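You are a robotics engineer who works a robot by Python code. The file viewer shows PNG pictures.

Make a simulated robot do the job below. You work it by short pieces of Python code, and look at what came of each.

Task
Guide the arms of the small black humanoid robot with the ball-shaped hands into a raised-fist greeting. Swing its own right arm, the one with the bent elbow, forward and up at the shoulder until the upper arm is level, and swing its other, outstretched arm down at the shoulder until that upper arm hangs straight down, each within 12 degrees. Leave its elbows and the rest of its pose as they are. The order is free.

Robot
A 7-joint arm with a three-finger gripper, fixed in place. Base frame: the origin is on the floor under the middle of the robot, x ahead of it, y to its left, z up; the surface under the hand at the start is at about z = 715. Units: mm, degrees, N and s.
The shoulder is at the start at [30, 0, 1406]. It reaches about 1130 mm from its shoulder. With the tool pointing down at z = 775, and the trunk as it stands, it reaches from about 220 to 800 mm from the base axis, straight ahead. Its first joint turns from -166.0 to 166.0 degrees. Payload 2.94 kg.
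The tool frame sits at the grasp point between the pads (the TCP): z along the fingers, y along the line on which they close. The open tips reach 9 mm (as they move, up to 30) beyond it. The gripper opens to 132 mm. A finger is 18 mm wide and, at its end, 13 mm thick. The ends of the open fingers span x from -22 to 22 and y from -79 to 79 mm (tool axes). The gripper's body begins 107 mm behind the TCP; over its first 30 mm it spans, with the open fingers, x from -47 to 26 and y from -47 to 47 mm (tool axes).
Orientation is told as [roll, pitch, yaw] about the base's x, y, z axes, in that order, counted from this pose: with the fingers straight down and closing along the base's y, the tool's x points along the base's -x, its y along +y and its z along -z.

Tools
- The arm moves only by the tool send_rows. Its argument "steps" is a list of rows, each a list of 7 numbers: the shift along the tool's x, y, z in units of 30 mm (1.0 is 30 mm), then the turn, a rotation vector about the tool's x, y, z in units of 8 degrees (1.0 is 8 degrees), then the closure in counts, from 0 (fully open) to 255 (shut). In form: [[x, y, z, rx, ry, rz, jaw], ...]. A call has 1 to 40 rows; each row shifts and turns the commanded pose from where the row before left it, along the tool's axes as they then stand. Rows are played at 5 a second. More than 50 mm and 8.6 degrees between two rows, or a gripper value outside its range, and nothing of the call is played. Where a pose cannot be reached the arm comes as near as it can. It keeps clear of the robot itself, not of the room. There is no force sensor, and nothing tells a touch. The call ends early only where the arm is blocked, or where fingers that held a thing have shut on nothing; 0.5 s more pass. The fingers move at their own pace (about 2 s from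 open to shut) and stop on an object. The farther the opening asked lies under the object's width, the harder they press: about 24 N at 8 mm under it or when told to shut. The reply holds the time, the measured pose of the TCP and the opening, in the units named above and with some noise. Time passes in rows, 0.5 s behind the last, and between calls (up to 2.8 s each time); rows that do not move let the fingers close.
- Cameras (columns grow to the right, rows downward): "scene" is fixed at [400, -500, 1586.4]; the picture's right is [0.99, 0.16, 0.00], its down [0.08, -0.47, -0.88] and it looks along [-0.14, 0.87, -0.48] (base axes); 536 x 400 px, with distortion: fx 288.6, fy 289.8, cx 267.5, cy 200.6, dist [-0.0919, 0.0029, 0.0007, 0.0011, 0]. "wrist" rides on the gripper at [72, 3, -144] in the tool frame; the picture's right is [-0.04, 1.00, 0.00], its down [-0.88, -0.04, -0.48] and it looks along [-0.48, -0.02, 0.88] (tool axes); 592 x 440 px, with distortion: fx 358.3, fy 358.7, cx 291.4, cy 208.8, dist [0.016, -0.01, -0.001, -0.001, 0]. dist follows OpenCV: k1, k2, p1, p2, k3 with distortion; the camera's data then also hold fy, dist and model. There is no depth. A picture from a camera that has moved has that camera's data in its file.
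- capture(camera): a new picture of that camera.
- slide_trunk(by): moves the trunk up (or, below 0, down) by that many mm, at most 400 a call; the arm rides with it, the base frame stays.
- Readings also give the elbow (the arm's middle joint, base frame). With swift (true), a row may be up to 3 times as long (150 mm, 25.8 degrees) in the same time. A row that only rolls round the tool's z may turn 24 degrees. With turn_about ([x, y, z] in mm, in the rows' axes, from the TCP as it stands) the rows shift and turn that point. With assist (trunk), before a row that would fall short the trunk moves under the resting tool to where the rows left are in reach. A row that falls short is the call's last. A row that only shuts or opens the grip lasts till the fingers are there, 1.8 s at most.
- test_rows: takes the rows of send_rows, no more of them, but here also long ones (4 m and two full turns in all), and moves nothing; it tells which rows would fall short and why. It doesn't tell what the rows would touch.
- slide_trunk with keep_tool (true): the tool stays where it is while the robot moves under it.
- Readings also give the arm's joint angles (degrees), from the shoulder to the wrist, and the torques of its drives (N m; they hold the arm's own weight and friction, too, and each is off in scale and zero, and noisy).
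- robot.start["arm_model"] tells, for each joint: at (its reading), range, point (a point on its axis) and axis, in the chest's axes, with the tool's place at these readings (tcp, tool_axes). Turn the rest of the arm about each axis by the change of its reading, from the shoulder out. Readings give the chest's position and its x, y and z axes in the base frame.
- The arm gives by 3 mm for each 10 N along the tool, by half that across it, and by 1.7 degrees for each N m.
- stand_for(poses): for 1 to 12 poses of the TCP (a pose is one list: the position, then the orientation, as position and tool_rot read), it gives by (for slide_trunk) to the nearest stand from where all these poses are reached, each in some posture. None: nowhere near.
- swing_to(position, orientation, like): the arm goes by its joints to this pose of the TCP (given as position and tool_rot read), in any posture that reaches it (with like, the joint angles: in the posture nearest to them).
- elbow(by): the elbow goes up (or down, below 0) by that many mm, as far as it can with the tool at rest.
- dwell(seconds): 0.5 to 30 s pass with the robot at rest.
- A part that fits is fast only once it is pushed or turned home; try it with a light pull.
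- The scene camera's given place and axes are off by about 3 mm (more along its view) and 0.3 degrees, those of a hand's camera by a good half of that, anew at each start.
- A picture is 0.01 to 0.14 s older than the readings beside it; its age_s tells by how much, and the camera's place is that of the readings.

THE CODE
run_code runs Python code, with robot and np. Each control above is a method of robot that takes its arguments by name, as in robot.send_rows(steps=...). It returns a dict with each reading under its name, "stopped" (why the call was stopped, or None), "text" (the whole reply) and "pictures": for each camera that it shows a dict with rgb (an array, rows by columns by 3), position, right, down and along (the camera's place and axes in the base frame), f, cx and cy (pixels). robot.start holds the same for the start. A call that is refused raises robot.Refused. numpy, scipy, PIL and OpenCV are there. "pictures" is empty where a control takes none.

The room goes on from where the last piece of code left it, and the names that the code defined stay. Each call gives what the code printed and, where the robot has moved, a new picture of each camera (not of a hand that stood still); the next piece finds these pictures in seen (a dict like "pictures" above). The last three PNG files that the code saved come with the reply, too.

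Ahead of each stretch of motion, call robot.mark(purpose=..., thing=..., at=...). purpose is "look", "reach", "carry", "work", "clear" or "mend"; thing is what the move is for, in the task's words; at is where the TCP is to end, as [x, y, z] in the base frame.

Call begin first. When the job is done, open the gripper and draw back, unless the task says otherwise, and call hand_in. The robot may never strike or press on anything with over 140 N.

Request:
begin()

```text
The code runs in /workdir/runs/start0.
time_s: 0.0
position: [368.4, 480.1, 1104.7]
tool_rot: [-0.1, 0.1, -0.1]
finger_gap: 132.2
joint angles: [-54.8, 24.2, 34.9, 85.3, 0.0, 35.3, 54.8]
joint torques: [-1.23, -28.03, -25.21, -9.19, -0.13, -0.43, -0.85]
elbow: [206.0, 251.9, 1687.9]
trunk travel left (down, up): [-470.0, 70.0]
chest position: [4.6, 6.5, 1404.7]
chest axes: [[1.0, 0.0004, -0.0033], [-0.0004, 1.0, -0.0049], [0.0033, 0.0049, 1.0]]
at 0 s; pictures: scene, wrist
```

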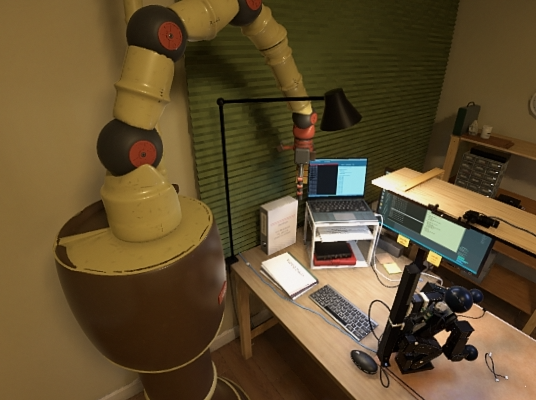

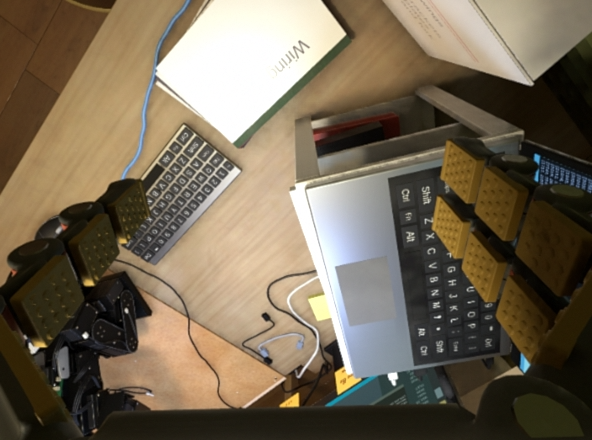

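```python
from PIL import Image
import cv2, json
print(robot.start.keys())
print(robot.start['text'])
print(robot.start['arm_model'])
p=robot.start['pictures']
for k in p:
    print(k,{a:b for a,b in p[k].items() if a!='rgb'})
def crop(img,box,s,name):
    im=Image.fromarray(img).crop(box); im=im.resize((im.width*s,im.height*s),Image.LANCZOS); im.save(name)
crop(p['scene']['rgb'],(356,240,516,400),6,'a.png')
crop(p['scene']['rgb'],(0,0,536,400),2,'b.png')
```

```text
dict_keys(['stopped', 'text', 'time_s', 'position', 'tool_rot', 'finger_gap', 'joint angles', 'joint torques', 'elbow', 'trunk travel left (down, up)', 'chest position', 'chest axes', 'pictures', 'arm_model'])
time_s: 0.0
position: [368.4, 480.1, 1104.7]
tool_rot: [-0.1, 0.1, -0.1]
finger_gap: 132.2
joint angles: [-54.8, 24.2, 34.9, 85.3, 0.0, 35.3, 54.8]
joint torques: [-1.23, -28.03, -25.21, -9.19, -0.13, -0.43, -0.85]
elbow: [206.0, 251.9, 1687.9]
trunk travel left (down, up): [-470.0, 70.0]
chest position: [4.6, 6.5, 1404.7]
chest axes: [[1.0, 0.0004, -0.0033], [-0.0004, 1.0, -0.0049], [0.0033, 0.0049, 1.0]]
{'at': [-54.8, 24.22, 34.89, 85.3, 0.03, 35.33, 54.75], 'range': [[-164.0, 164.0], [-84.0, 118.0], [-26.0, 95.0], [2.0, 147.0], [-164.0, 164.0], [-115.0, 115.0], [-172.0, 172.0]], 'point': [[26.0, -6.0, -176.9], [25.4, -6.8, 1.1], [77.6, 67.1, 205.6], [200.2, 241.0, 286.0], [264.3, 331.8, 203.4], [359.2, 466.4, -23.9], [359.6, 467.0, -93.9]], 'axis': [[0.0033, 0.0049, -1.0], [-0.8171, 0.5764, 0.0001], [-0.8171, 0.5764, 0.0001], [-0.8171, 0.5764, 0.0001], [0.3381, 0.4795, -0.8098], [-0.8169, 0.5767, 0.0004], [0.0057, 0.0087, -0.9999]], 'slides': [False, False, False, False, False, False, False], 'tcp': [360.7, 468.7, -291.9], 'tool_axes': [[-1.0, -0.0004, -0.0057], [-0.0005, 1.0, 0.0087], [0.0057, 0.0087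, -0.9999]]}
scene {'position': array([ 400. , -500. , 1586.4]), 'right': array([0.9874, 0.1581, 0.    ]), 'down': array([ 0.0758, -0.4732, -0.8777]), 'along': array([-0.1388,  0.8667, -0.4792]), 'f': 288.6, 'cx': 267.5, 'cy': 200.6, 'fy': 289.8, 'dist': array([-0.0919,  0.0029,  0.0007,  0.0011,  0.    ]), 'model': 'radial', 'age_s': 0.022}
wrist {'position': array([ 296.2,  482.4, 1248.8]), 'right': array([ 0.0428,  0.9991, -0.001 ]), 'down': array([ 0.8796, -0.0372,  0.4743]), 'along': array([ 0.4739, -0.0212, -0.8803]), 'f': 358.3, 'cx': 291.4, 'cy': 208.8, 'fy': 358.7, 'dist': array([ 0.016, -0.01 , -0.001, -0.001,  0.   ]), 'model': 'radial', 'age_s': 0.018}
at 0 s; pictures: a.png, b.png
```

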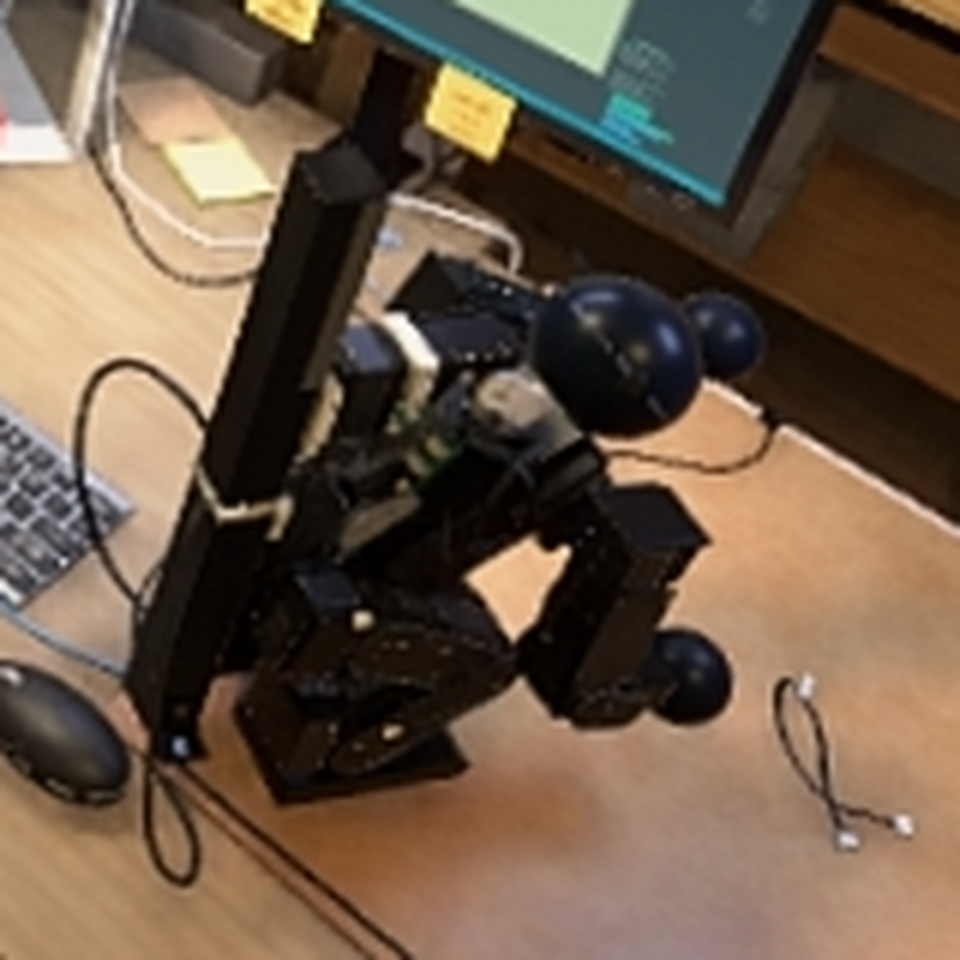

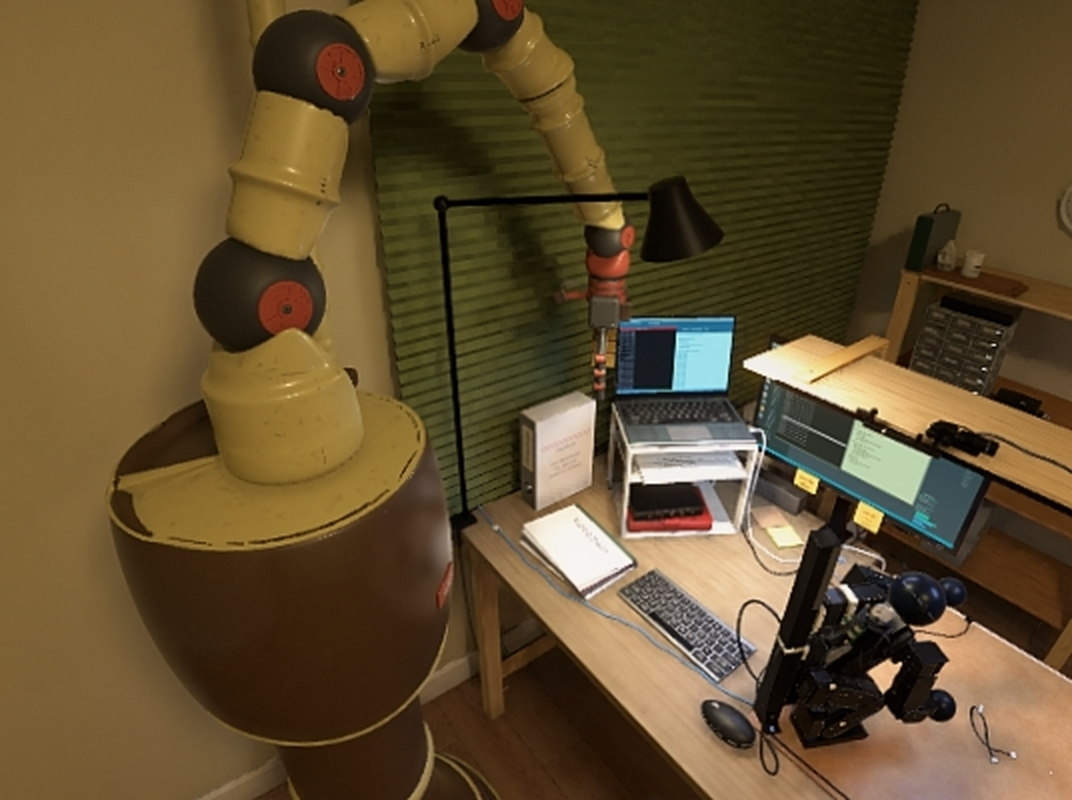

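```python
from scipy.spatial.transform import Rotation as Rot
def Kof(c): return np.array([[c['f'],0,c['cx']],[0,c.get('fy',c['f']),c['cy']],[0,0,1.]])
def Rc(c): return np.array([c['right'],c['down'],c['along']]).T
def ray(c,u,v):
    n=cv2.undistortPoints(np.array([[[u,v]]],float),Kof(c),np.array(c['dist'],float))[0,0]
    d=Rc(c)@np.array([n[0],n[1],1]); return np.array(c['position'],float),d/np.linalg.norm(d)
def atz(c,u,v,z):
    o,d=ray(c,u,v); return o+d*(z-o[2])/d[2]
def proj(c,P):
    P=np.atleast_2d(np.array(P,float)); X=(P-c['position'])@Rc(c)
    return cv2.projectPoints(X,np.zeros(3),np.zeros(3),Kof(c),np.array(c['dist'],float))[0].reshape(-1,2)
def tri(obs):
    A=np.zeros((3,3));b=np.zeros(3);L=[]
    for c,u,v in obs:
        o,d=ray(c,u,v);M=np.eye(3)-np.outer(d,d);A+=M;b+=M@o;L.append((o,M))
    X=np.linalg.solve(A,b); return X.round(1),[round(float(np.linalg.norm(M@(X-o))),1) for o,M in L]
np.set_printoptions(suppress=True,precision=2)
S0=p['scene'];W0=p['wrist']
for n,uv in dict(lampbase=(231,262),post=(385,366),foot=(403,373),foot2=(434,368),mouse=(363,362),kb1=(310,296),kb2=(327,285),kb3=(378,325),kb4=(358,341),cable=(495,365),matcorner=(470,302)).items(): print(n,atz(S0,*uv,715))
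for n,uv in dict(kb1=(186,124),kb2=(242,171),kb3=(153,265),mat=(285,377)).items(): print(n,atz(W0,*uv,715))
for z in (800,850,900,950,1000,1050,1100):
    print(z,'head',atz(S0,459,299,z),'L',atz(S0,476,296,z),'R',atz(S0,470,353,z),'posttop',atz(S0,414,268,z))
for z in (1200,1250,1300,1350,1400,1450):
    print(z,'lampknee',atz(S0,220,101,z),'head',atz(S0,340,110,z))
def crop(img,box,s,name,g=1.0):
    a=(255*(img/255.)**g).astype(np.uint8)
    im=Image.fromarray(a).crop(box); im=im.resize((int(im.width*s),int(im.height*s)),Image.BICUBIC); im.save(name)
crop(W0['rgb'],(0,240,200,440),5,'a.png',0.55)
crop(S0['rgb'],(366,250,506,390),7,'b.png',0.5)
```

```text
lampbase [ 75.2  475.53 715.  ]
post [684.36  64.68 715.  ]
foot [737.16  46.61 715.  ]
foot2 [841.13  73.02 715.  ]
mouse [615.95  70.58 715.  ]
kb1 [437.69 327.72 715.  ]
kb2 [505.4  398.27 715.  ]
kb3 [685.53 222.86 715.  ]
kb4 [607.13 147.01 715.  ]
cable [1052.35   97.32  715.  ]
matcorner [1077.    374.78  715.  ]
kb1 [433.01 318.08 715.  ]
kb2 [511.67 393.51 715.  ]
kb3 [690.38 209.69 715.  ]
mat [1013.82  436.82  715.  ]
800 head [974.69 300.4  800.  ] L [1047.15  322.13  800.  ] R [925.86  76.   800.  ] posttop [850.65 454.12 800.  ]
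850 head [938.15 249.51 850.  ] L [1006.    269.86  850.  ] R [892.43  39.38 850.  ] posttop [822.   393.45 850.  ]
900 head [901.61 198.62 900.  ] L [964.86 217.59 900.  ] R [858.99   2.76 900.  ] posttop [793.34 332.79 900.  ]
950 head [865.07 147.73 950.  ] L [923.71 165.32 950.  ] R [825.56 -33.86 950.  ] posttop [764.69 272.12 950.  ]
1000 head [ 828.53   96.84 1000.  ] L [ 882.56  113.05 1000.  ] R [ 792.12  -70.49 1000.  ] posttop [ 736.04  211.46 1000.  ]
1050 head [ 791.99   45.95 1050.  ] L [ 841.42   60.77 1050.  ] R [ 758.69 -107.11 1050.  ] posttop [ 707.39  150.8  1050.  ]
1100 head [ 755.45   -4.94 1100.  ] L [ 800.27    8.5  1100.  ] R [ 725.25 -143.73 1100.  ] posttop [ 678.73   90.13 1100.  ]
1200 lampknee [-337.77 1745.45 1200.  ] head [ 571.09 1537.38 1200.  ]
1250 lampknee [-242.31 1454.89 1250.  ] head [ 548.95 1273.74 1250.  ]
1300 lampknee [-146.84 1164.33 1300.  ] head [ 526.81 1010.11 1300.  ]
1350 lampknee [ -51.37  873.77 1350.  ] head [ 504.67  746.47 1350.  ]
1400 lampknee [  44.1   583.21 1400.  ] head [ 482.54  482.83 1400.  ]
1450 lampknee [ 139.56  292.65 1450.  ] head [ 460.4  219.2 1450. ]
at 0 s; pictures: a.png, b.png
```

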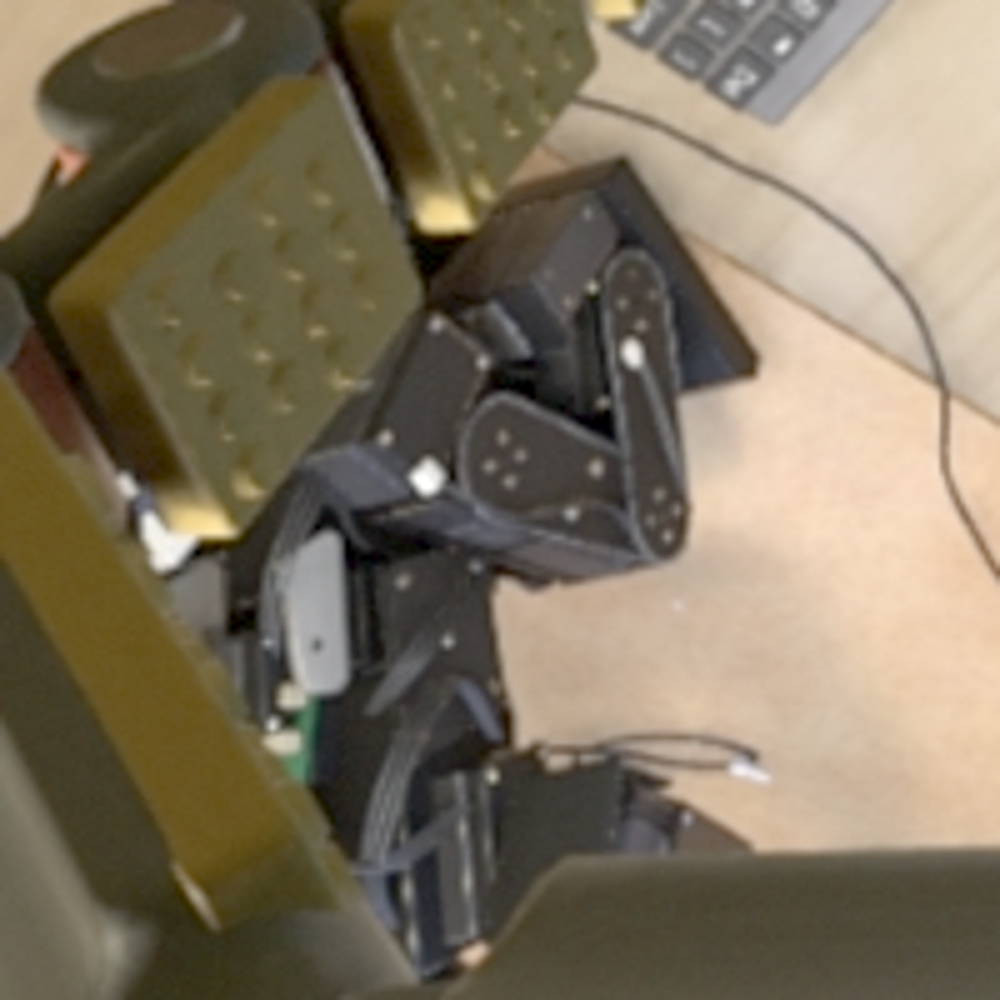

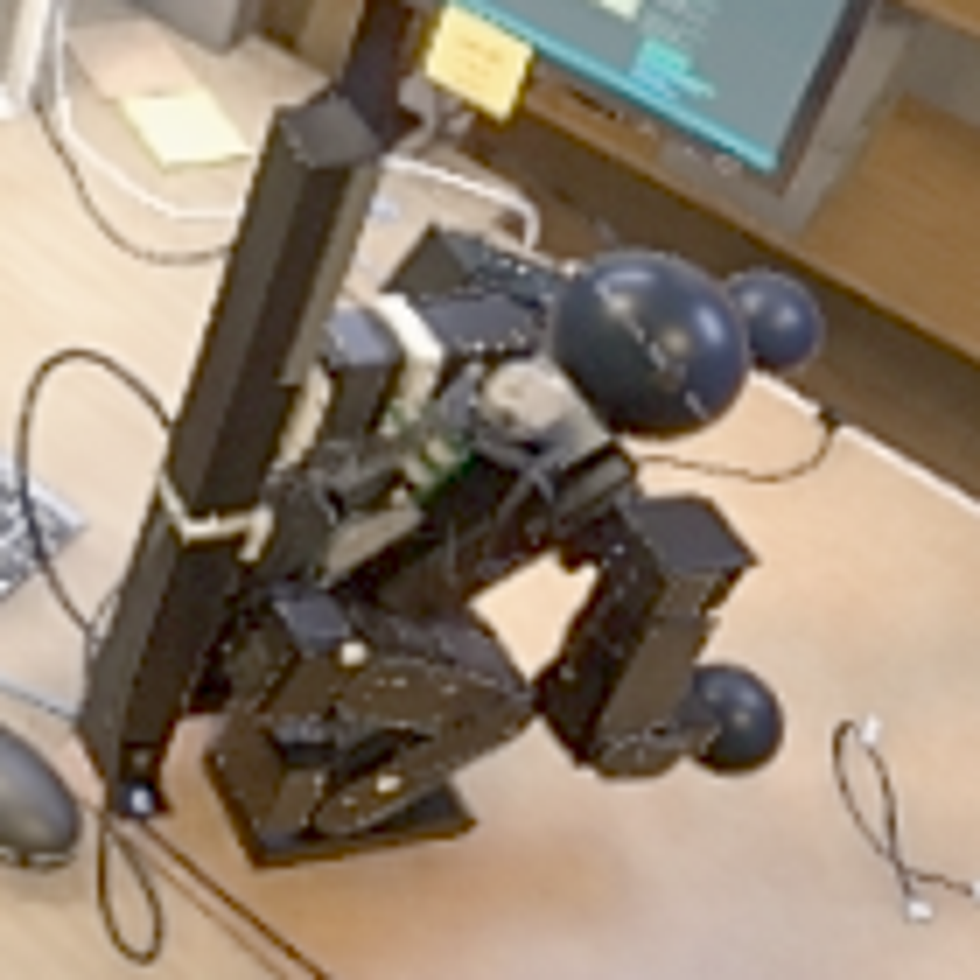

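```python
ims=[robot.capture(camera='scene')['pictures']['scene']['rgb'].astype(float) for i in range(8)]
Sm=np.mean(ims,0).astype(np.uint8)
crop(Sm,(200,60,380,220),6,'a.png',0.6)
crop(Sm,(180,200,320,380),6,'b.png',0.6)
crop(Sm,(0,0,536,400),2.5,'c.png',0.6)
```

```text
at 0 s; pictures: a.png, b.png, c.png
```

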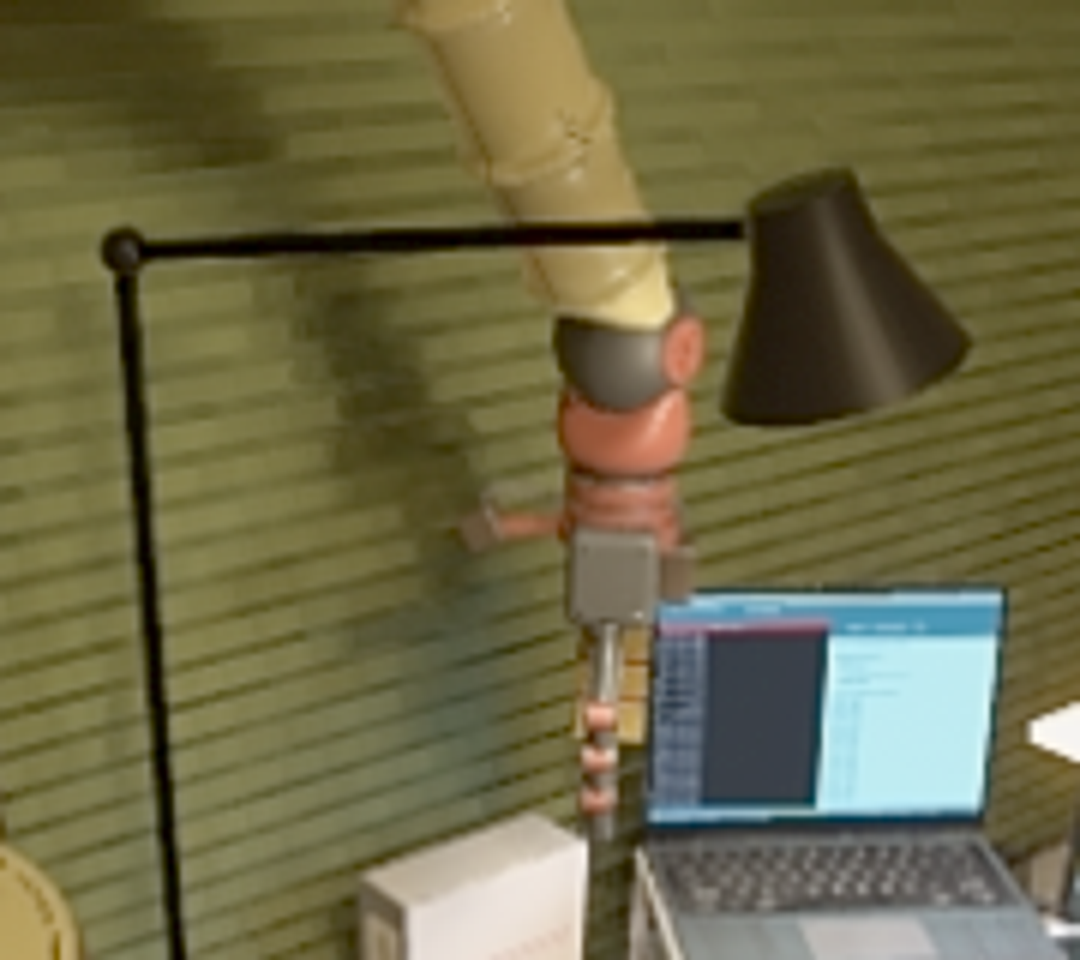

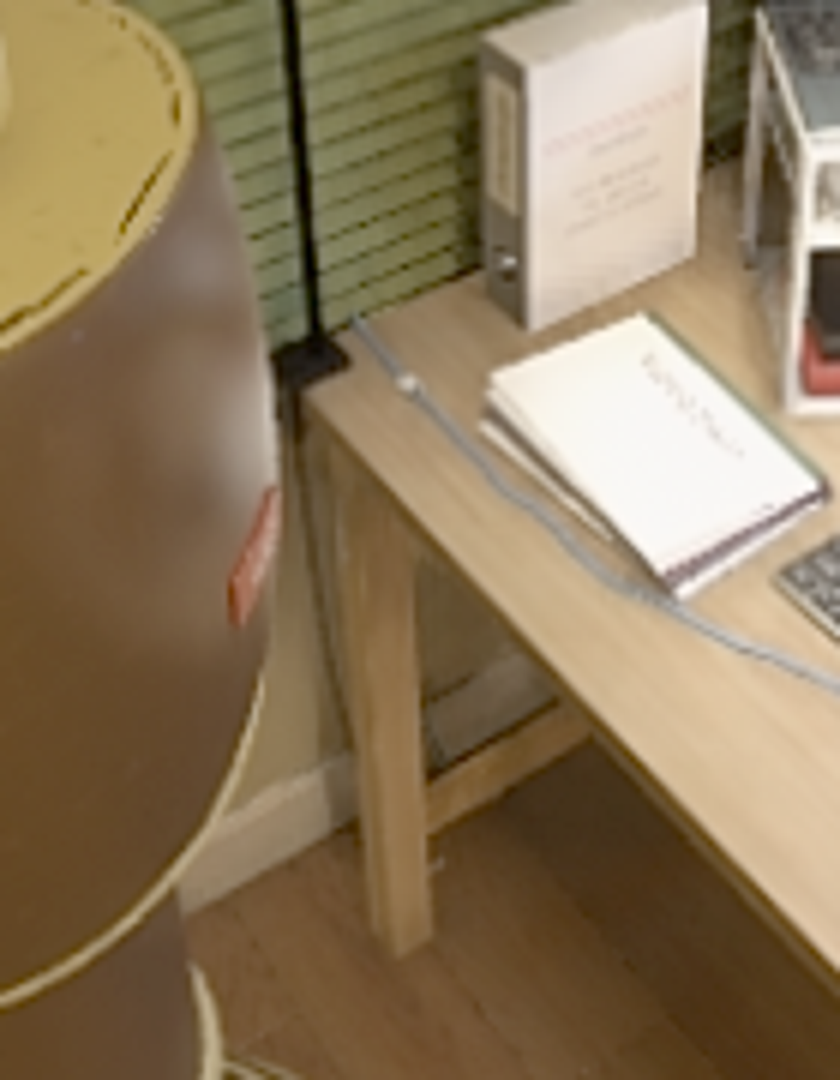

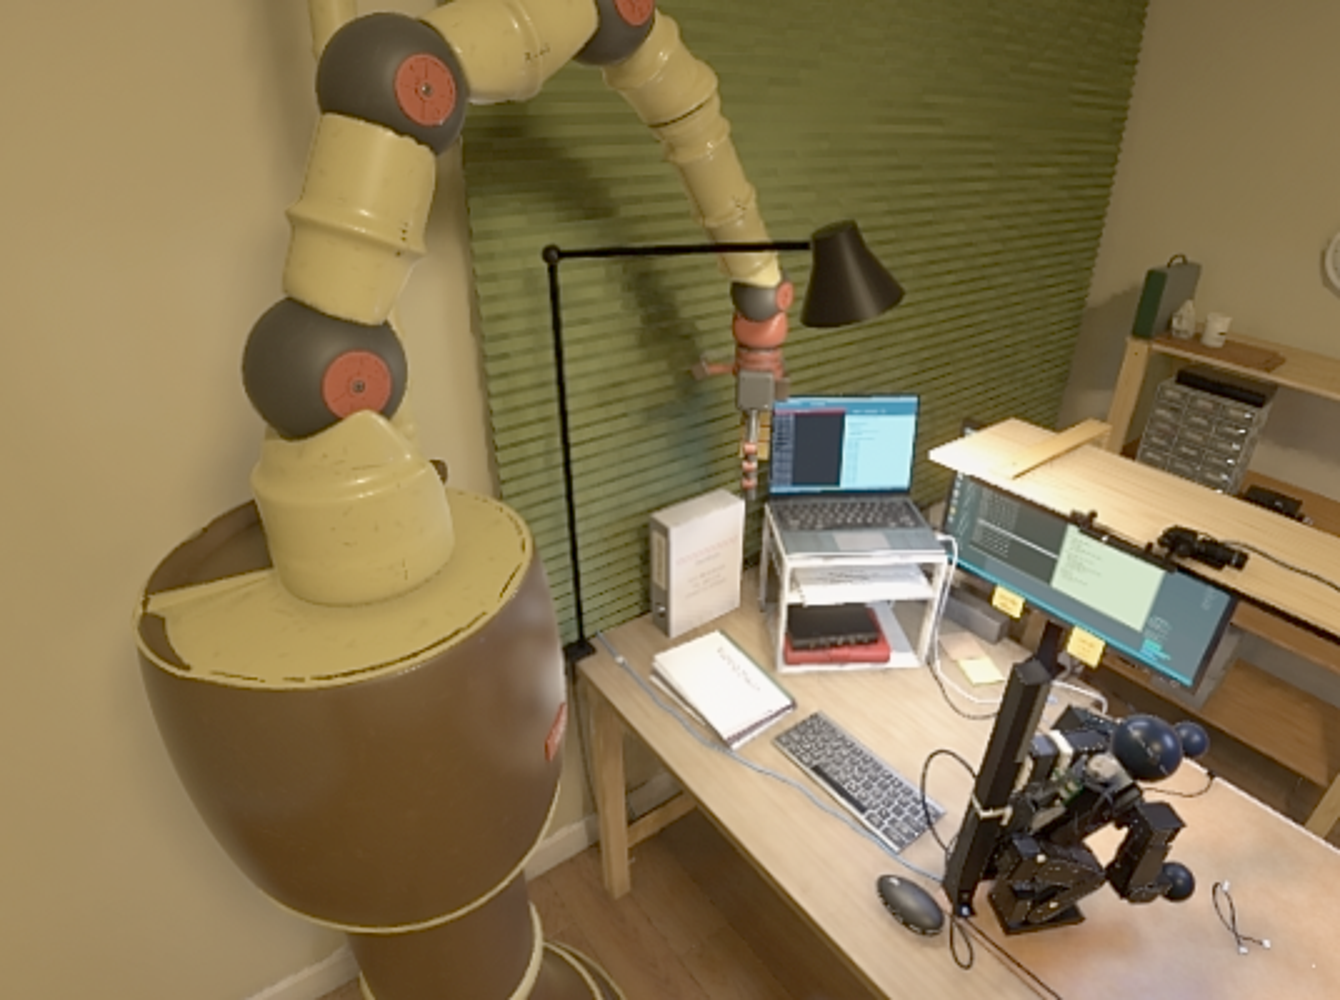

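```python
B=atz(S0,232.7,257.5,730);print(B)
for z in (730,900,1100,1300,1400,1420,1440): print(z,proj(S0,[B[0],B[1],z]))
Sf=np.mean(ims,0)
lin=(Sf/255)**2.2
def wid_col(u,v0,img,ch=1):
    col=img[v0-7:v0+8,u,ch]
    i=np.argmin(col); vv=v0-7+i
    col=img[vv-5:vv+6,u,ch]
    bg=np.linspace(col[:2].mean(),col[-2:].mean(),11)
    a=1-col/bg
    return a.sum(),(a*np.arange(vv-5,vv+6)).sum()/a.sum(),a.max()
for u0 in range(226,322,8):
    r=np.array([wid_col(u,100,Sf) for u in range(u0,u0+8)]);r2=np.array([wid_col(u,100,lin) for u in range(u0,u0+8)]);print(u0,r.mean(0),r2.mean(0))
print('pole')
SfT=Sf.transpose(1,0,2);linT=lin.transpose(1,0,2)
for v0 in range(108,250,16):
    r=np.array([wid_col(v,int(220+(v-101)*12.7/157),SfT) for v in range(v0,v0+16)]);r2=np.array([wid_col(v,int(220+(v-101)*12.7/157),linT) for v in range(v0,v0+16)]);print(v0,r.mean(0),r2.mean(0))
```

```text
[ 80.26 490.09 730.  ]
730 [[232.7  257.48]]
900 [[230.29 226.36]]
1100 [[227.15 183.85]]
1300 [[223.68 133.86]]
1400 [[221.84 105.73]]
1420 [[221.46  99.84]]
1440 [[221.09  93.86]]
226 [  2.92 100.96   1.  ] [  3.23 100.8    1.  ]
234 [  3.18 100.52   1.  ] [  3.32 100.21   1.  ]
242 [  4.09 100.47   0.99] [  5.   100.54   1.  ]
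250 [  3.42 100.97   0.97] [  3.69 102.27   1.  ]
258 [  3.29 100.56   0.98] [  3.14 101.8    1.  ]
266 [ 3.59 99.9   0.99] [  3.63 100.31   1.  ]
274 [ 3.54 99.17  0.99] [ 3.95 99.1   1.  ]
282 [ 3.59 98.69  0.99] [ 4.06 98.54  1.  ]
290 [ 3.61 98.5   1.  ] [ 3.84 98.39  1.  ]
298 [ 3.74 98.22  1.  ] [ 4.1  97.95  1.  ]
306 [ 3.78 97.93  0.99] [ 4.49 97.78  1.  ]
314 [ 4.03 98.06  0.99] [ 4.81 98.13  1.  ]
pole
108 [  3.4  221.18   0.98] [  3.96 221.21   1.  ]
124 [  3.36 222.33   0.97] [  4.03 222.31   1.  ]
140 [  3.21 223.42   0.98] [  3.86 223.38   1.  ]
156 [  3.13 224.65   0.98] [  3.79 224.59   1.  ]
172 [  3.01 225.92   0.99] [  3.61 225.89   1.  ]
188 [  2.88 227.12   0.99] [  3.4  227.04   1.  ]
204 [  2.63 228.31   0.98] [  3.04 228.12   1.  ]
220 [  2.6  229.64   0.99] [  2.99 229.51   1.  ]
236 [  2.43 230.88   0.97] [  2.9  230.69   1.  ]
at 0 s; pictures: none, as the robot has not moved
```

```python
def avg(cam,n=12):
    cs=[robot.capture(camera=cam)['pictures'][cam] for i in range(n)]
    c=dict(cs[0]); c['f32']=np.mean([k['rgb'].astype(float) for k in cs],0); c['rgb']=c['f32'].round().astype(np.uint8)
    for k in ('position','right','down','along'): c[k]=np.mean([q[k] for q in cs],0)
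    return c
S0=avg('scene',24);W0=avg('wrist',8)
G=S0['f32'].mean(2)
from scipy.ndimage import map_coordinates
us=np.arange(227,323)
vc=lambda u:101.3-(u-226)*(3.3/96)
t=np.arange(-7,7.01,0.1)
out=[]
for u0 in range(226,318,12):
    prof=np.mean([map_coordinates(G,[vc(u)+t,np.full_like(t,u)],order=3) for u in range(u0,min(u0+12,323))],0)
    bl=prof[(t<-3.5)&(t>-6)].mean();br=prof[(t>3.5)&(t<6)].mean();i=np.argmin(prof[50:90])+50;m=max(prof[i],0)
    a=i
    while prof[a]<(bl+m)/2:a-=1
    b=i
    while prof[b]<(br+m)/2:b+=1
    ta=np.interp((bl+m)/2,[prof[a+1],prof[a]],[t[a+1],t[a]]);tb=np.interp((br+m)/2,[prof[b-1],prof[b]],[t[b-1],t[b]])
    print(u0+6,round(ta,2),round(tb,2),round(tb-ta,2),round(bl),round(br),round(m))
for d in (500,600,700,750,800,850):
    o,r=ray(S0,331,97.8);P=o+r*d/(r@S0['along']);o,r=ray(S0,341,123);Q=o+r*d/(r@S0['along']);print(d,P,Q,np.linalg.norm(P-[78,490,1416]))
crop(S0['f32'],(436,276,496,326),16,'a.png',0.7)
crop(S0['f32'],(280,75,370,145),12,'b.png',0.6)
crop(W0['f32'],(0,0,592,440),2,'c.png',1)
```

```text
232 -1.72 1.38 3.09 48 50 0
244 -2.16 1.58 3.74 37 39 0
256 -1.87 1.5 3.37 33 27 0
268 -2.16 1.8 3.95 45 48 0
280 -2.13 1.53 3.66 49 54 0
292 -2.37 1.43 3.79 68 67 0
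304 -2.19 1.67 3.87 86 114 0
316 -2.28 1.7 3.98 56 58 0
500 [ 427.27   36.34 1505.14] [ 447.58   17.88 1465.87] 579.4337690348508
600 [ 432.73  143.61 1488.89] [ 457.1   121.45 1441.76] 501.1287925606287
700 [ 438.18  250.88 1472.64] [ 466.61  225.03 1417.65] 436.0243990885514
750 [ 440.91  304.51 1464.51] [ 471.37  276.82 1405.6 ] 410.4401539458962
800 [ 443.63  358.15 1456.39] [ 476.13  328.6  1393.55] 390.7750277329772
850 [ 446.36  411.78 1448.26] [ 480.89  380.39 1381.49] 377.9540760281159
at 0 s; pictures: a.png, b.png, c.png
```

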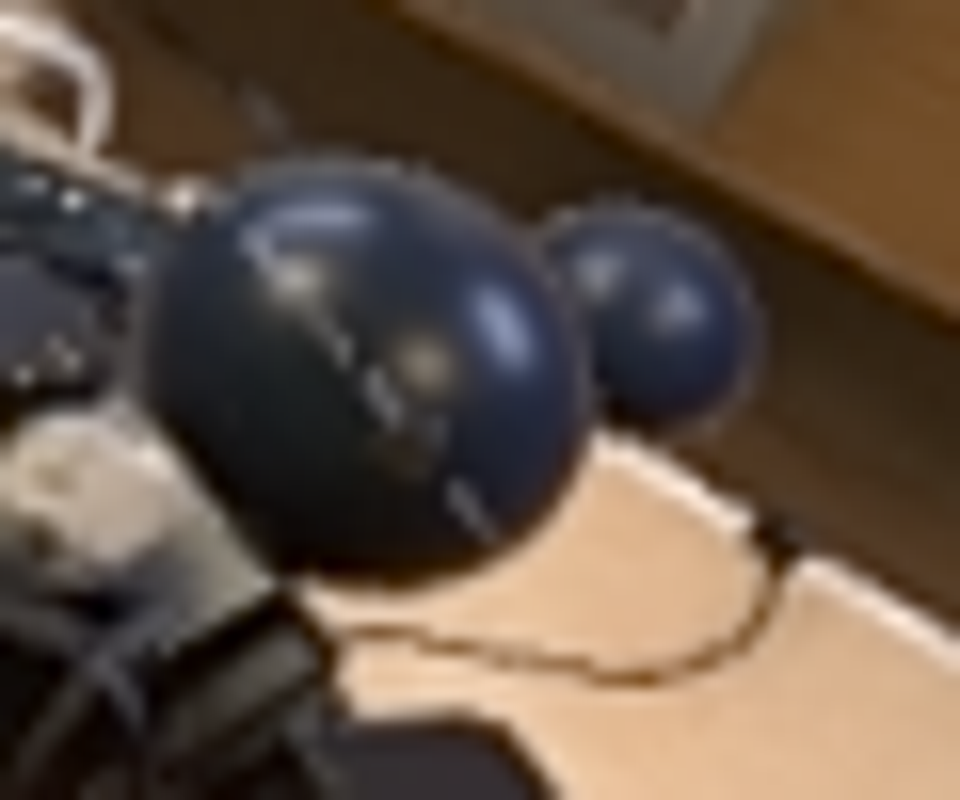

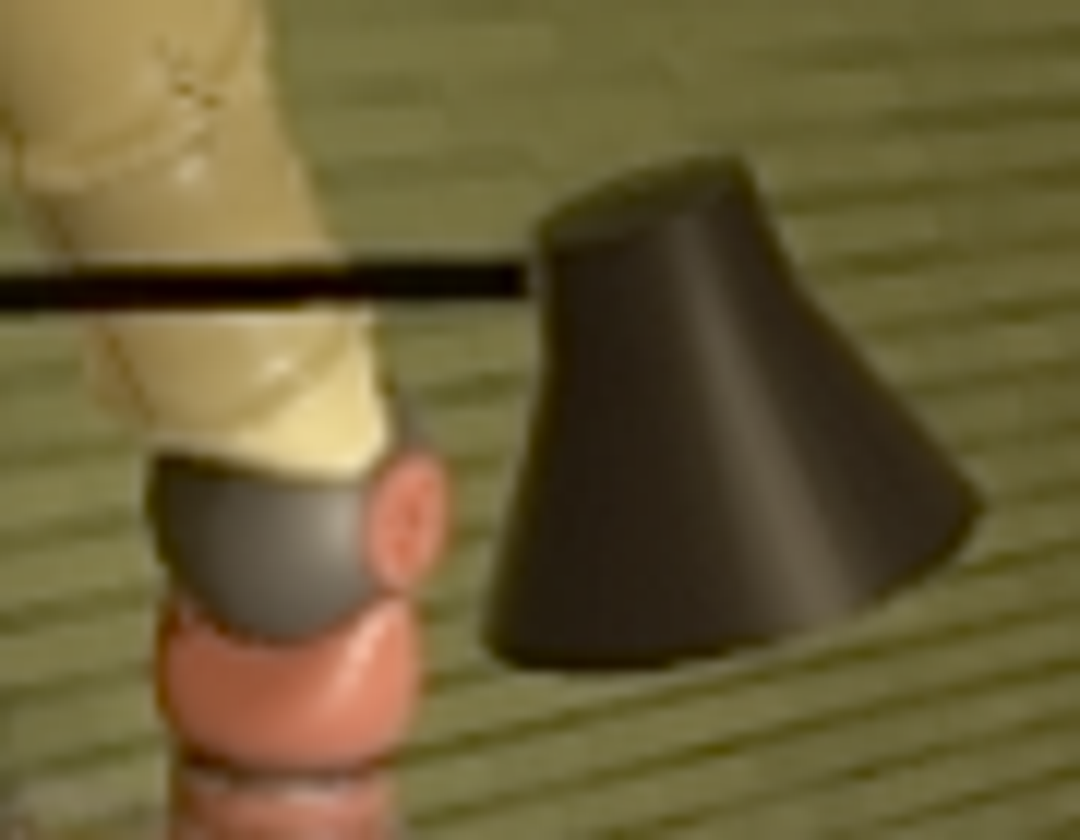

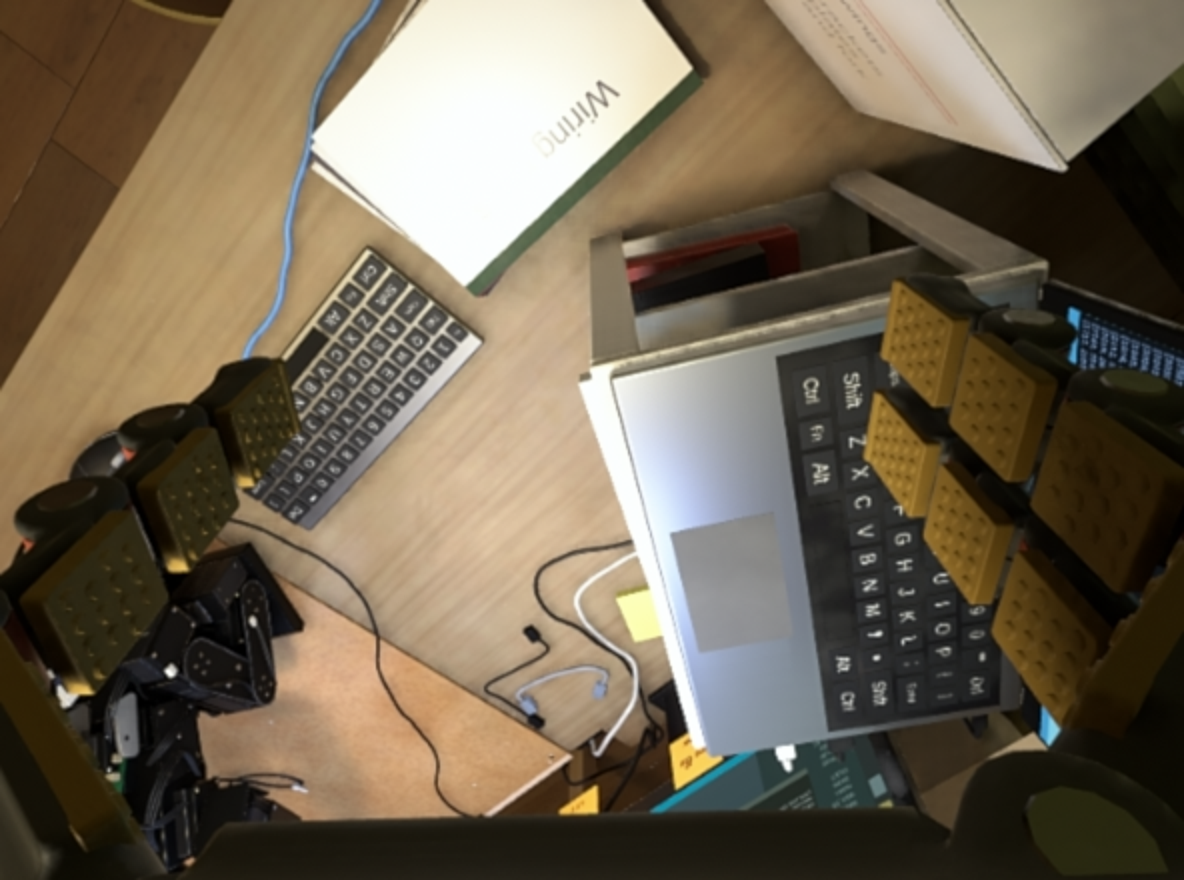

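```python
print('Lfoot',atz(W0,124.6,271.4,715),atz(W0,151.6,311,715))
print('Rfoot',atz(S0,366+258/7,250+866/7,715),atz(S0,366+476/7,250+826/7,715))
print('note1',tri([(S0,403,241),(W0,347,381)]))
print('note2',tri([(S0,427.5,260.5),(W0,299,393)]))
print('cable',tri([(S0,490,354),(W0,150,393)]))
print('kb',tri([(S0,327,285),(W0,242,171)]),tri([(S0,309.5,296.5),(W0,184,123)]))
print('laptop',tri([(S0,314.5,221),(W0,306,189)]))
for z in (1050,1100,1150,1200,1250,1300): print(z,atz(S0,372,181,z),atz(S0,405,167,z),atz(S0,535,252,z),atz(S0,495,238,z),atz(S0,367,158,z))
# head highlight
for z in (1000,1030,1060):
    H=atz(S0,458.8,299.3,z);o,r=ray(S0,458.8,299.3);o,r2=ray(S0,458.8,312.6);R=np.linalg.norm(H-o)*np.linalg.norm(np.cross(r,r2))
    o,d=ray(S0,454.4,293.4);b=d@(H-o);tt=b-np.sqrt(b*b-(H-o)@(H-o)+R*R);X=o+tt*d;n=(X-H)/R;rf=d-2*(d@n)*n
    o2,d2=ray(S0,341,123);sol=np.linalg.lstsq(np.c_[rf,-d2],o2-X,rcond=None)[0]
    print(H,R,X+rf*sol[0],o2+d2*sol[1])
AM=robot.start['arm_model']
def fk(q,chest=None,axes=None):
    chest=np.array(robot.start['chest position'] if chest is None else chest);A=np.array(robot.start['chest axes'] if axes is None else axes).T
    R=np.eye(3);t=np.zeros(3);pts=[]
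    for i in range(7):
        p0=np.array(AM['point'][i]);a=np.array(AM['axis'][i]);pts.append(R@p0+t)
        Ri=Rot.from_rotvec(a/np.linalg.norm(a)*np.radians(q[i]-AM['at'][i])).as_matrix()
        t=R@(p0-Ri@p0)+t;R=R@Ri
    pts.append(R@np.array(AM['tcp'])+t)
    return np.array(pts)@A.T+chest, A@R@np.array(AM['tool_axes']).T
P,Rt=fk(robot.start['joint angles']);print(P,Rt);print(proj(S0,P))
```

```text
Lfoot [702.73 153.83 715.  ] [802.86 181.48 715.  ]
Rfoot [736.22  44.15 715.  ] [841.13  73.02 715.  ]
note1 (array([815.5, 547.9, 867.6]), [4.5, 4.5])
note2 (array([901.5, 470. , 831.7]), [0.3, 0.3])
cable (array([1041.7,  128.3,  727.2]), [1.9, 1.9])
kb (array([507. , 394. , 720.4]), [2.4, 2.4]) (array([432.7, 317.7, 721.5]), [2.9, 2.9])
laptop (array([431.4, 489.3, 963. ]), [0.5, 0.5])
1050 [ 678.71  725.12 1050.  ] [ 876.24  930.23 1050.  ] [1129.42  272.17 1050.  ] [1027.56  336.11 1050.  ] [ 699.45 1027.69 1050.  ]
1100 [ 652.73  610.93 1100.  ] [ 831.85  796.91 1100.  ] [1061.43  200.19 1100.  ] [ 969.06  258.18 1100.  ] [ 671.54  885.28 1100.  ]
1150 [ 626.75  496.73 1150.  ] [ 787.46  663.59 1150.  ] [ 993.44  128.21 1150.  ] [ 910.56  180.24 1150.  ] [ 643.63  742.88 1150.  ]
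1200 [ 600.77  382.53 1200.  ] [ 743.06  530.28 1200.  ] [ 925.45   56.24 1200.  ] [ 852.07  102.3  1200.  ] [ 615.71  600.48 1200.  ]
1250 [ 574.79  268.33 1250.  ] [ 698.67  396.96 1250.  ] [ 857.45  -15.74 1250.  ] [ 793.57   24.36 1250.  ] [ 587.8   458.08 1250.  ]
1300 [ 548.81  154.13 1300.  ] [ 654.28  263.64 1300.  ] [ 789.46  -87.72 1300.  ] [ 735.07  -53.57 1300.  ] [ 559.89  315.68 1300.  ]
[ 827.53   95.66 1000.  ] 34.69452225457112 [ 442.59  290.19 1372.13] [ 472.97  294.25 1401.54]
[ 805.66   65.18 1030.  ] 32.919563749050766 [ 440.41  249.77 1383.09] [ 469.24  253.61 1411.  ]
[ 783.79   34.71 1060.  ] 31.144605243530417 [ 438.24  209.34 1394.06] [ 465.5   212.98 1420.46]
[[  30.02   -0.36 1227.74]
 [  30.01   -0.28 1405.75]
 [  82.81   74.58 1609.75]
 [ 205.6   248.91 1688.93]
 [ 269.4   339.34 1605.69]
 [ 363.52  472.9  1377.45]
 [ 363.73  473.19 1307.44]
 [ 364.31  474.   1109.43]] [[-1. -0.  0.]
 [-0.  1.  0.]
 [-0.  0. -1.]]
[[144.01 222.44]
 [126.84 148.36]
 [152.79  36.55]
 [235.54  -0.7 ]
 [269.03  38.96]
 [303.04 115.95]
 [302.   136.55]
 [299.27 188.52]]
at 0 s; pictures: none, as the robot has not moved
```

```python
from scipy.spatial.transform import Slerp
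from scipy.interpolate import CubicSpline, PchipInterpolator
R0=np.diag([-1.,1,-1])
def Rof(rpy): return Rot.from_euler('xyz',rpy,degrees=True).as_matrix()@R0
def rpy(R): return Rot.from_matrix(R@R0.T).as_euler('xyz',degrees=True)
st=dict(p=np.array(robot.start['position']),R=Rof(robot.start['tool_rot']),jaw=0,last=robot.start)
def rows_from(poses,p=None,R=None):
    p=st['p'] if p is None else p;R=st['R'] if R is None else R;rows=[]
    for q,Q,j in poses:
        rows.append([*map(float,R.T@(q-p)/30),*map(float,np.degrees(Rot.from_matrix(R.T@Q).as_rotvec())/8),int(round(j))]);p,R=q,Q
    return rows
def path(wps,v=30,w=6,ease=True,start=None):
    s0=start or (st['p'],st['R'],st['jaw'])
    W=[s0]+[(np.array(a,float),b,c) for a,b,c in wps]
    s=[0]
    for a,b in zip(W,W[1:]): s.append(s[-1]+max(np.linalg.norm(b[0]-a[0])/v,np.degrees(Rot.from_matrix(a[1].T@b[1]).magnitude())/w,1e-3))
    s=np.array(s);cs=PchipInterpolator(s,np.array([a[0] for a in W]));sl=Slerp(s,Rot.from_matrix([a[1] for a in W]))
    n=int(np.ceil(s[-1]))+(1 if ease else 0)
    wt=np.ones(n)
    if ease and n>2: wt[0]=wt[-1]=0.5
    ts=np.minimum(np.cumsum(wt)/wt.sum()*s[-1],s[-1])
    return [(cs(t),sl(t).as_matrix(),np.interp(t,s,[a[2] for a in W])) for t in ts]
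def go(poses,**kw):
    r=robot.send_rows(steps=rows_from(poses),**kw)
    print(r['text'])
    pe=np.array(r['position'])-poses[-1][0];re=np.degrees(Rot.from_matrix(poses[-1][1].T@Rof(r['tool_rot'])).magnitude())
    print('err',pe,round(re,2),'stopped',r['stopped'])
    st.update(p=np.array(r['position']),R=Rof(r['tool_rot']),jaw=poses[-1][2],last=r)
    return r
def pol(r,az,z): return np.array([30+r*np.cos(np.radians(az)),r*np.sin(np.radians(az)),z])
Rd=Rof([0,0,0])
P1=path([(pol(680,54,1225),Rd,0),(pol(740,46,1305),Rd,0),(pol(745,36,1315),Rd,0),(pol(745,28,1315),Rd,0)],v=32)
print(len(P1));print(robot.test_rows(steps=rows_from(P1))['text'])
```

```text
18
every row is in reach
at 0 s; pictures: scene, wrist
```

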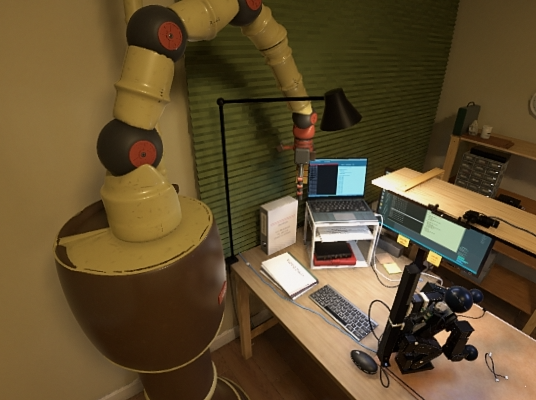

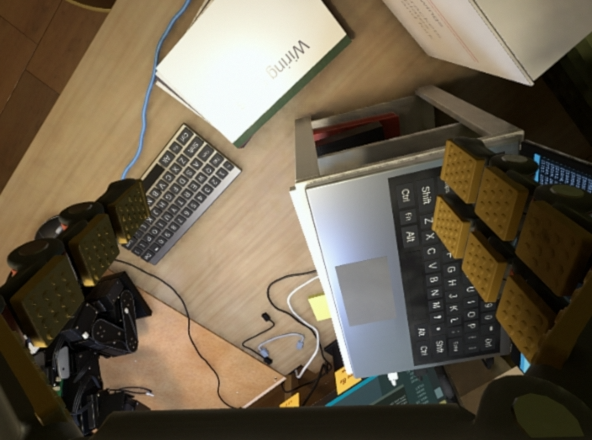

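```python
P1=path([(pol(680,54,1225),Rd,0),(pol(742,45,1310),Rd,0)],v=32)
robot.mark(purpose="reach",thing="the humanoid's outstretched arm, by way of an arc round the lamp",at=[float(x) for x in P1[-1][0]])
r=go(P1)
S1=avg('scene',4);W1=avg('wrist',6)
crop(W1['f32'],(0,0,592,440),2,'a.png',0.7)
print(fk(r['joint angles'],r['chest position'],r['chest axes'])[0])
```

```text
time_s: 3.5
position: [551.0, 522.4, 1312.5]
tool_rot: [0.1, -0.1, 0.1]
finger_gap: 132.2
joint angles: [-45.1, 34.9, 16.2, 60.2, -0.1, 68.2, 45.0]
joint torques: [-1.47, -33.05, -28.57, -13.02, 0.01, -0.33, -0.74]
elbow: [262.5, 229.9, 1697.4]
joints allow a turn about the tool's z of: [120.0, -210.0]
trunk travel left (down, up): [-470.0, 70.0]
chest position: [7.2, 6.9, 1405.4]
chest axes: [[1.0, 0.0, -0.0044], [0.0, 1.0, -0.0049], [0.0044, 0.0049, 1.0]]
err [-3.67 -2.27  2.5 ] 0.17 stopped None
[[  32.42    0.03 1228.41]
 [  32.62    0.11 1406.42]
 [ 123.12   90.68 1589.76]
 [ 264.46  232.49 1697.7 ]
 [ 362.01  330.33 1688.3 ]
 [ 546.49  515.59 1586.12]
 [ 546.93  515.92 1516.11]
 [ 548.14  516.88 1318.1 ]]
at 4 s; pictures: scene, wrist, a.png
```

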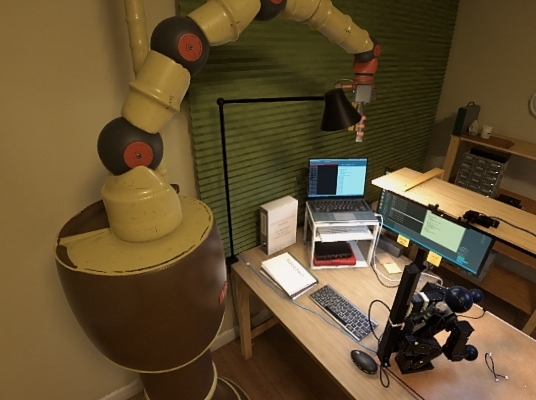

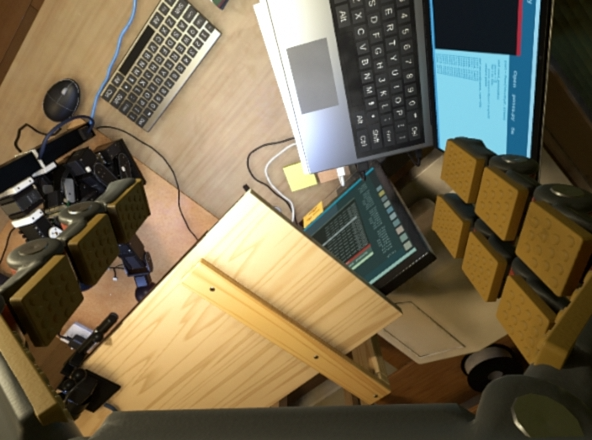

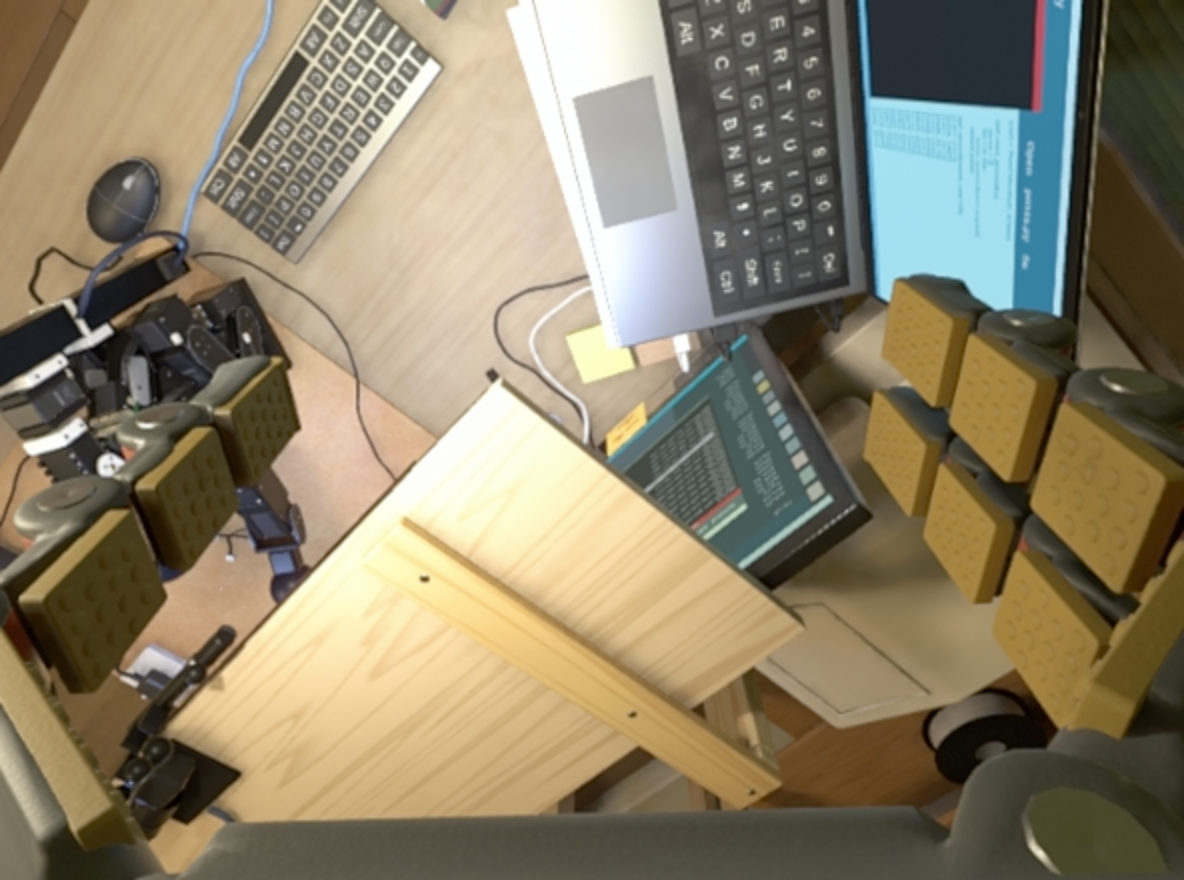

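```python
print('corner',tri([(S0,371.5,181.5),(W1,250,190)]))
print('back',tri([(S0,405,167),(W1,402,313)]))
print('batten',tri([(S0,406,190),(W1,183,283)]))
print('lhand',tri([(S0,476,296),(W1,146,293)]))
print('webcam',tri([(S0,430,205),(W1,114,317)]))
print('cam',tri([(S0,470,215),(W1,78,378)]))
crop(W1['f32'],(0,100,200,340),5,'a.png',0.6)
crop(S0['f32'],(366,150,536,290),6,'b.png',0.7)
```

```text
corner (array([ 621.9,  481.3, 1154.7]), [0.1, 0.1])
back (array([ 778.3,  636.9, 1159.7]), [0.4, 0.4])
batten (array([ 720.6,  403.7, 1166.5]), [1.0, 1.0])
lhand (array([961.7, 214.4, 902.5]), [0.9, 0.9])
webcam (array([ 771.2,  316. , 1161.9]), [2.5, 2.5])
cam (array([ 861.4,  251.2, 1171.9]), [4.1, 4.1])
at 4 s; pictures: a.png, b.png
```

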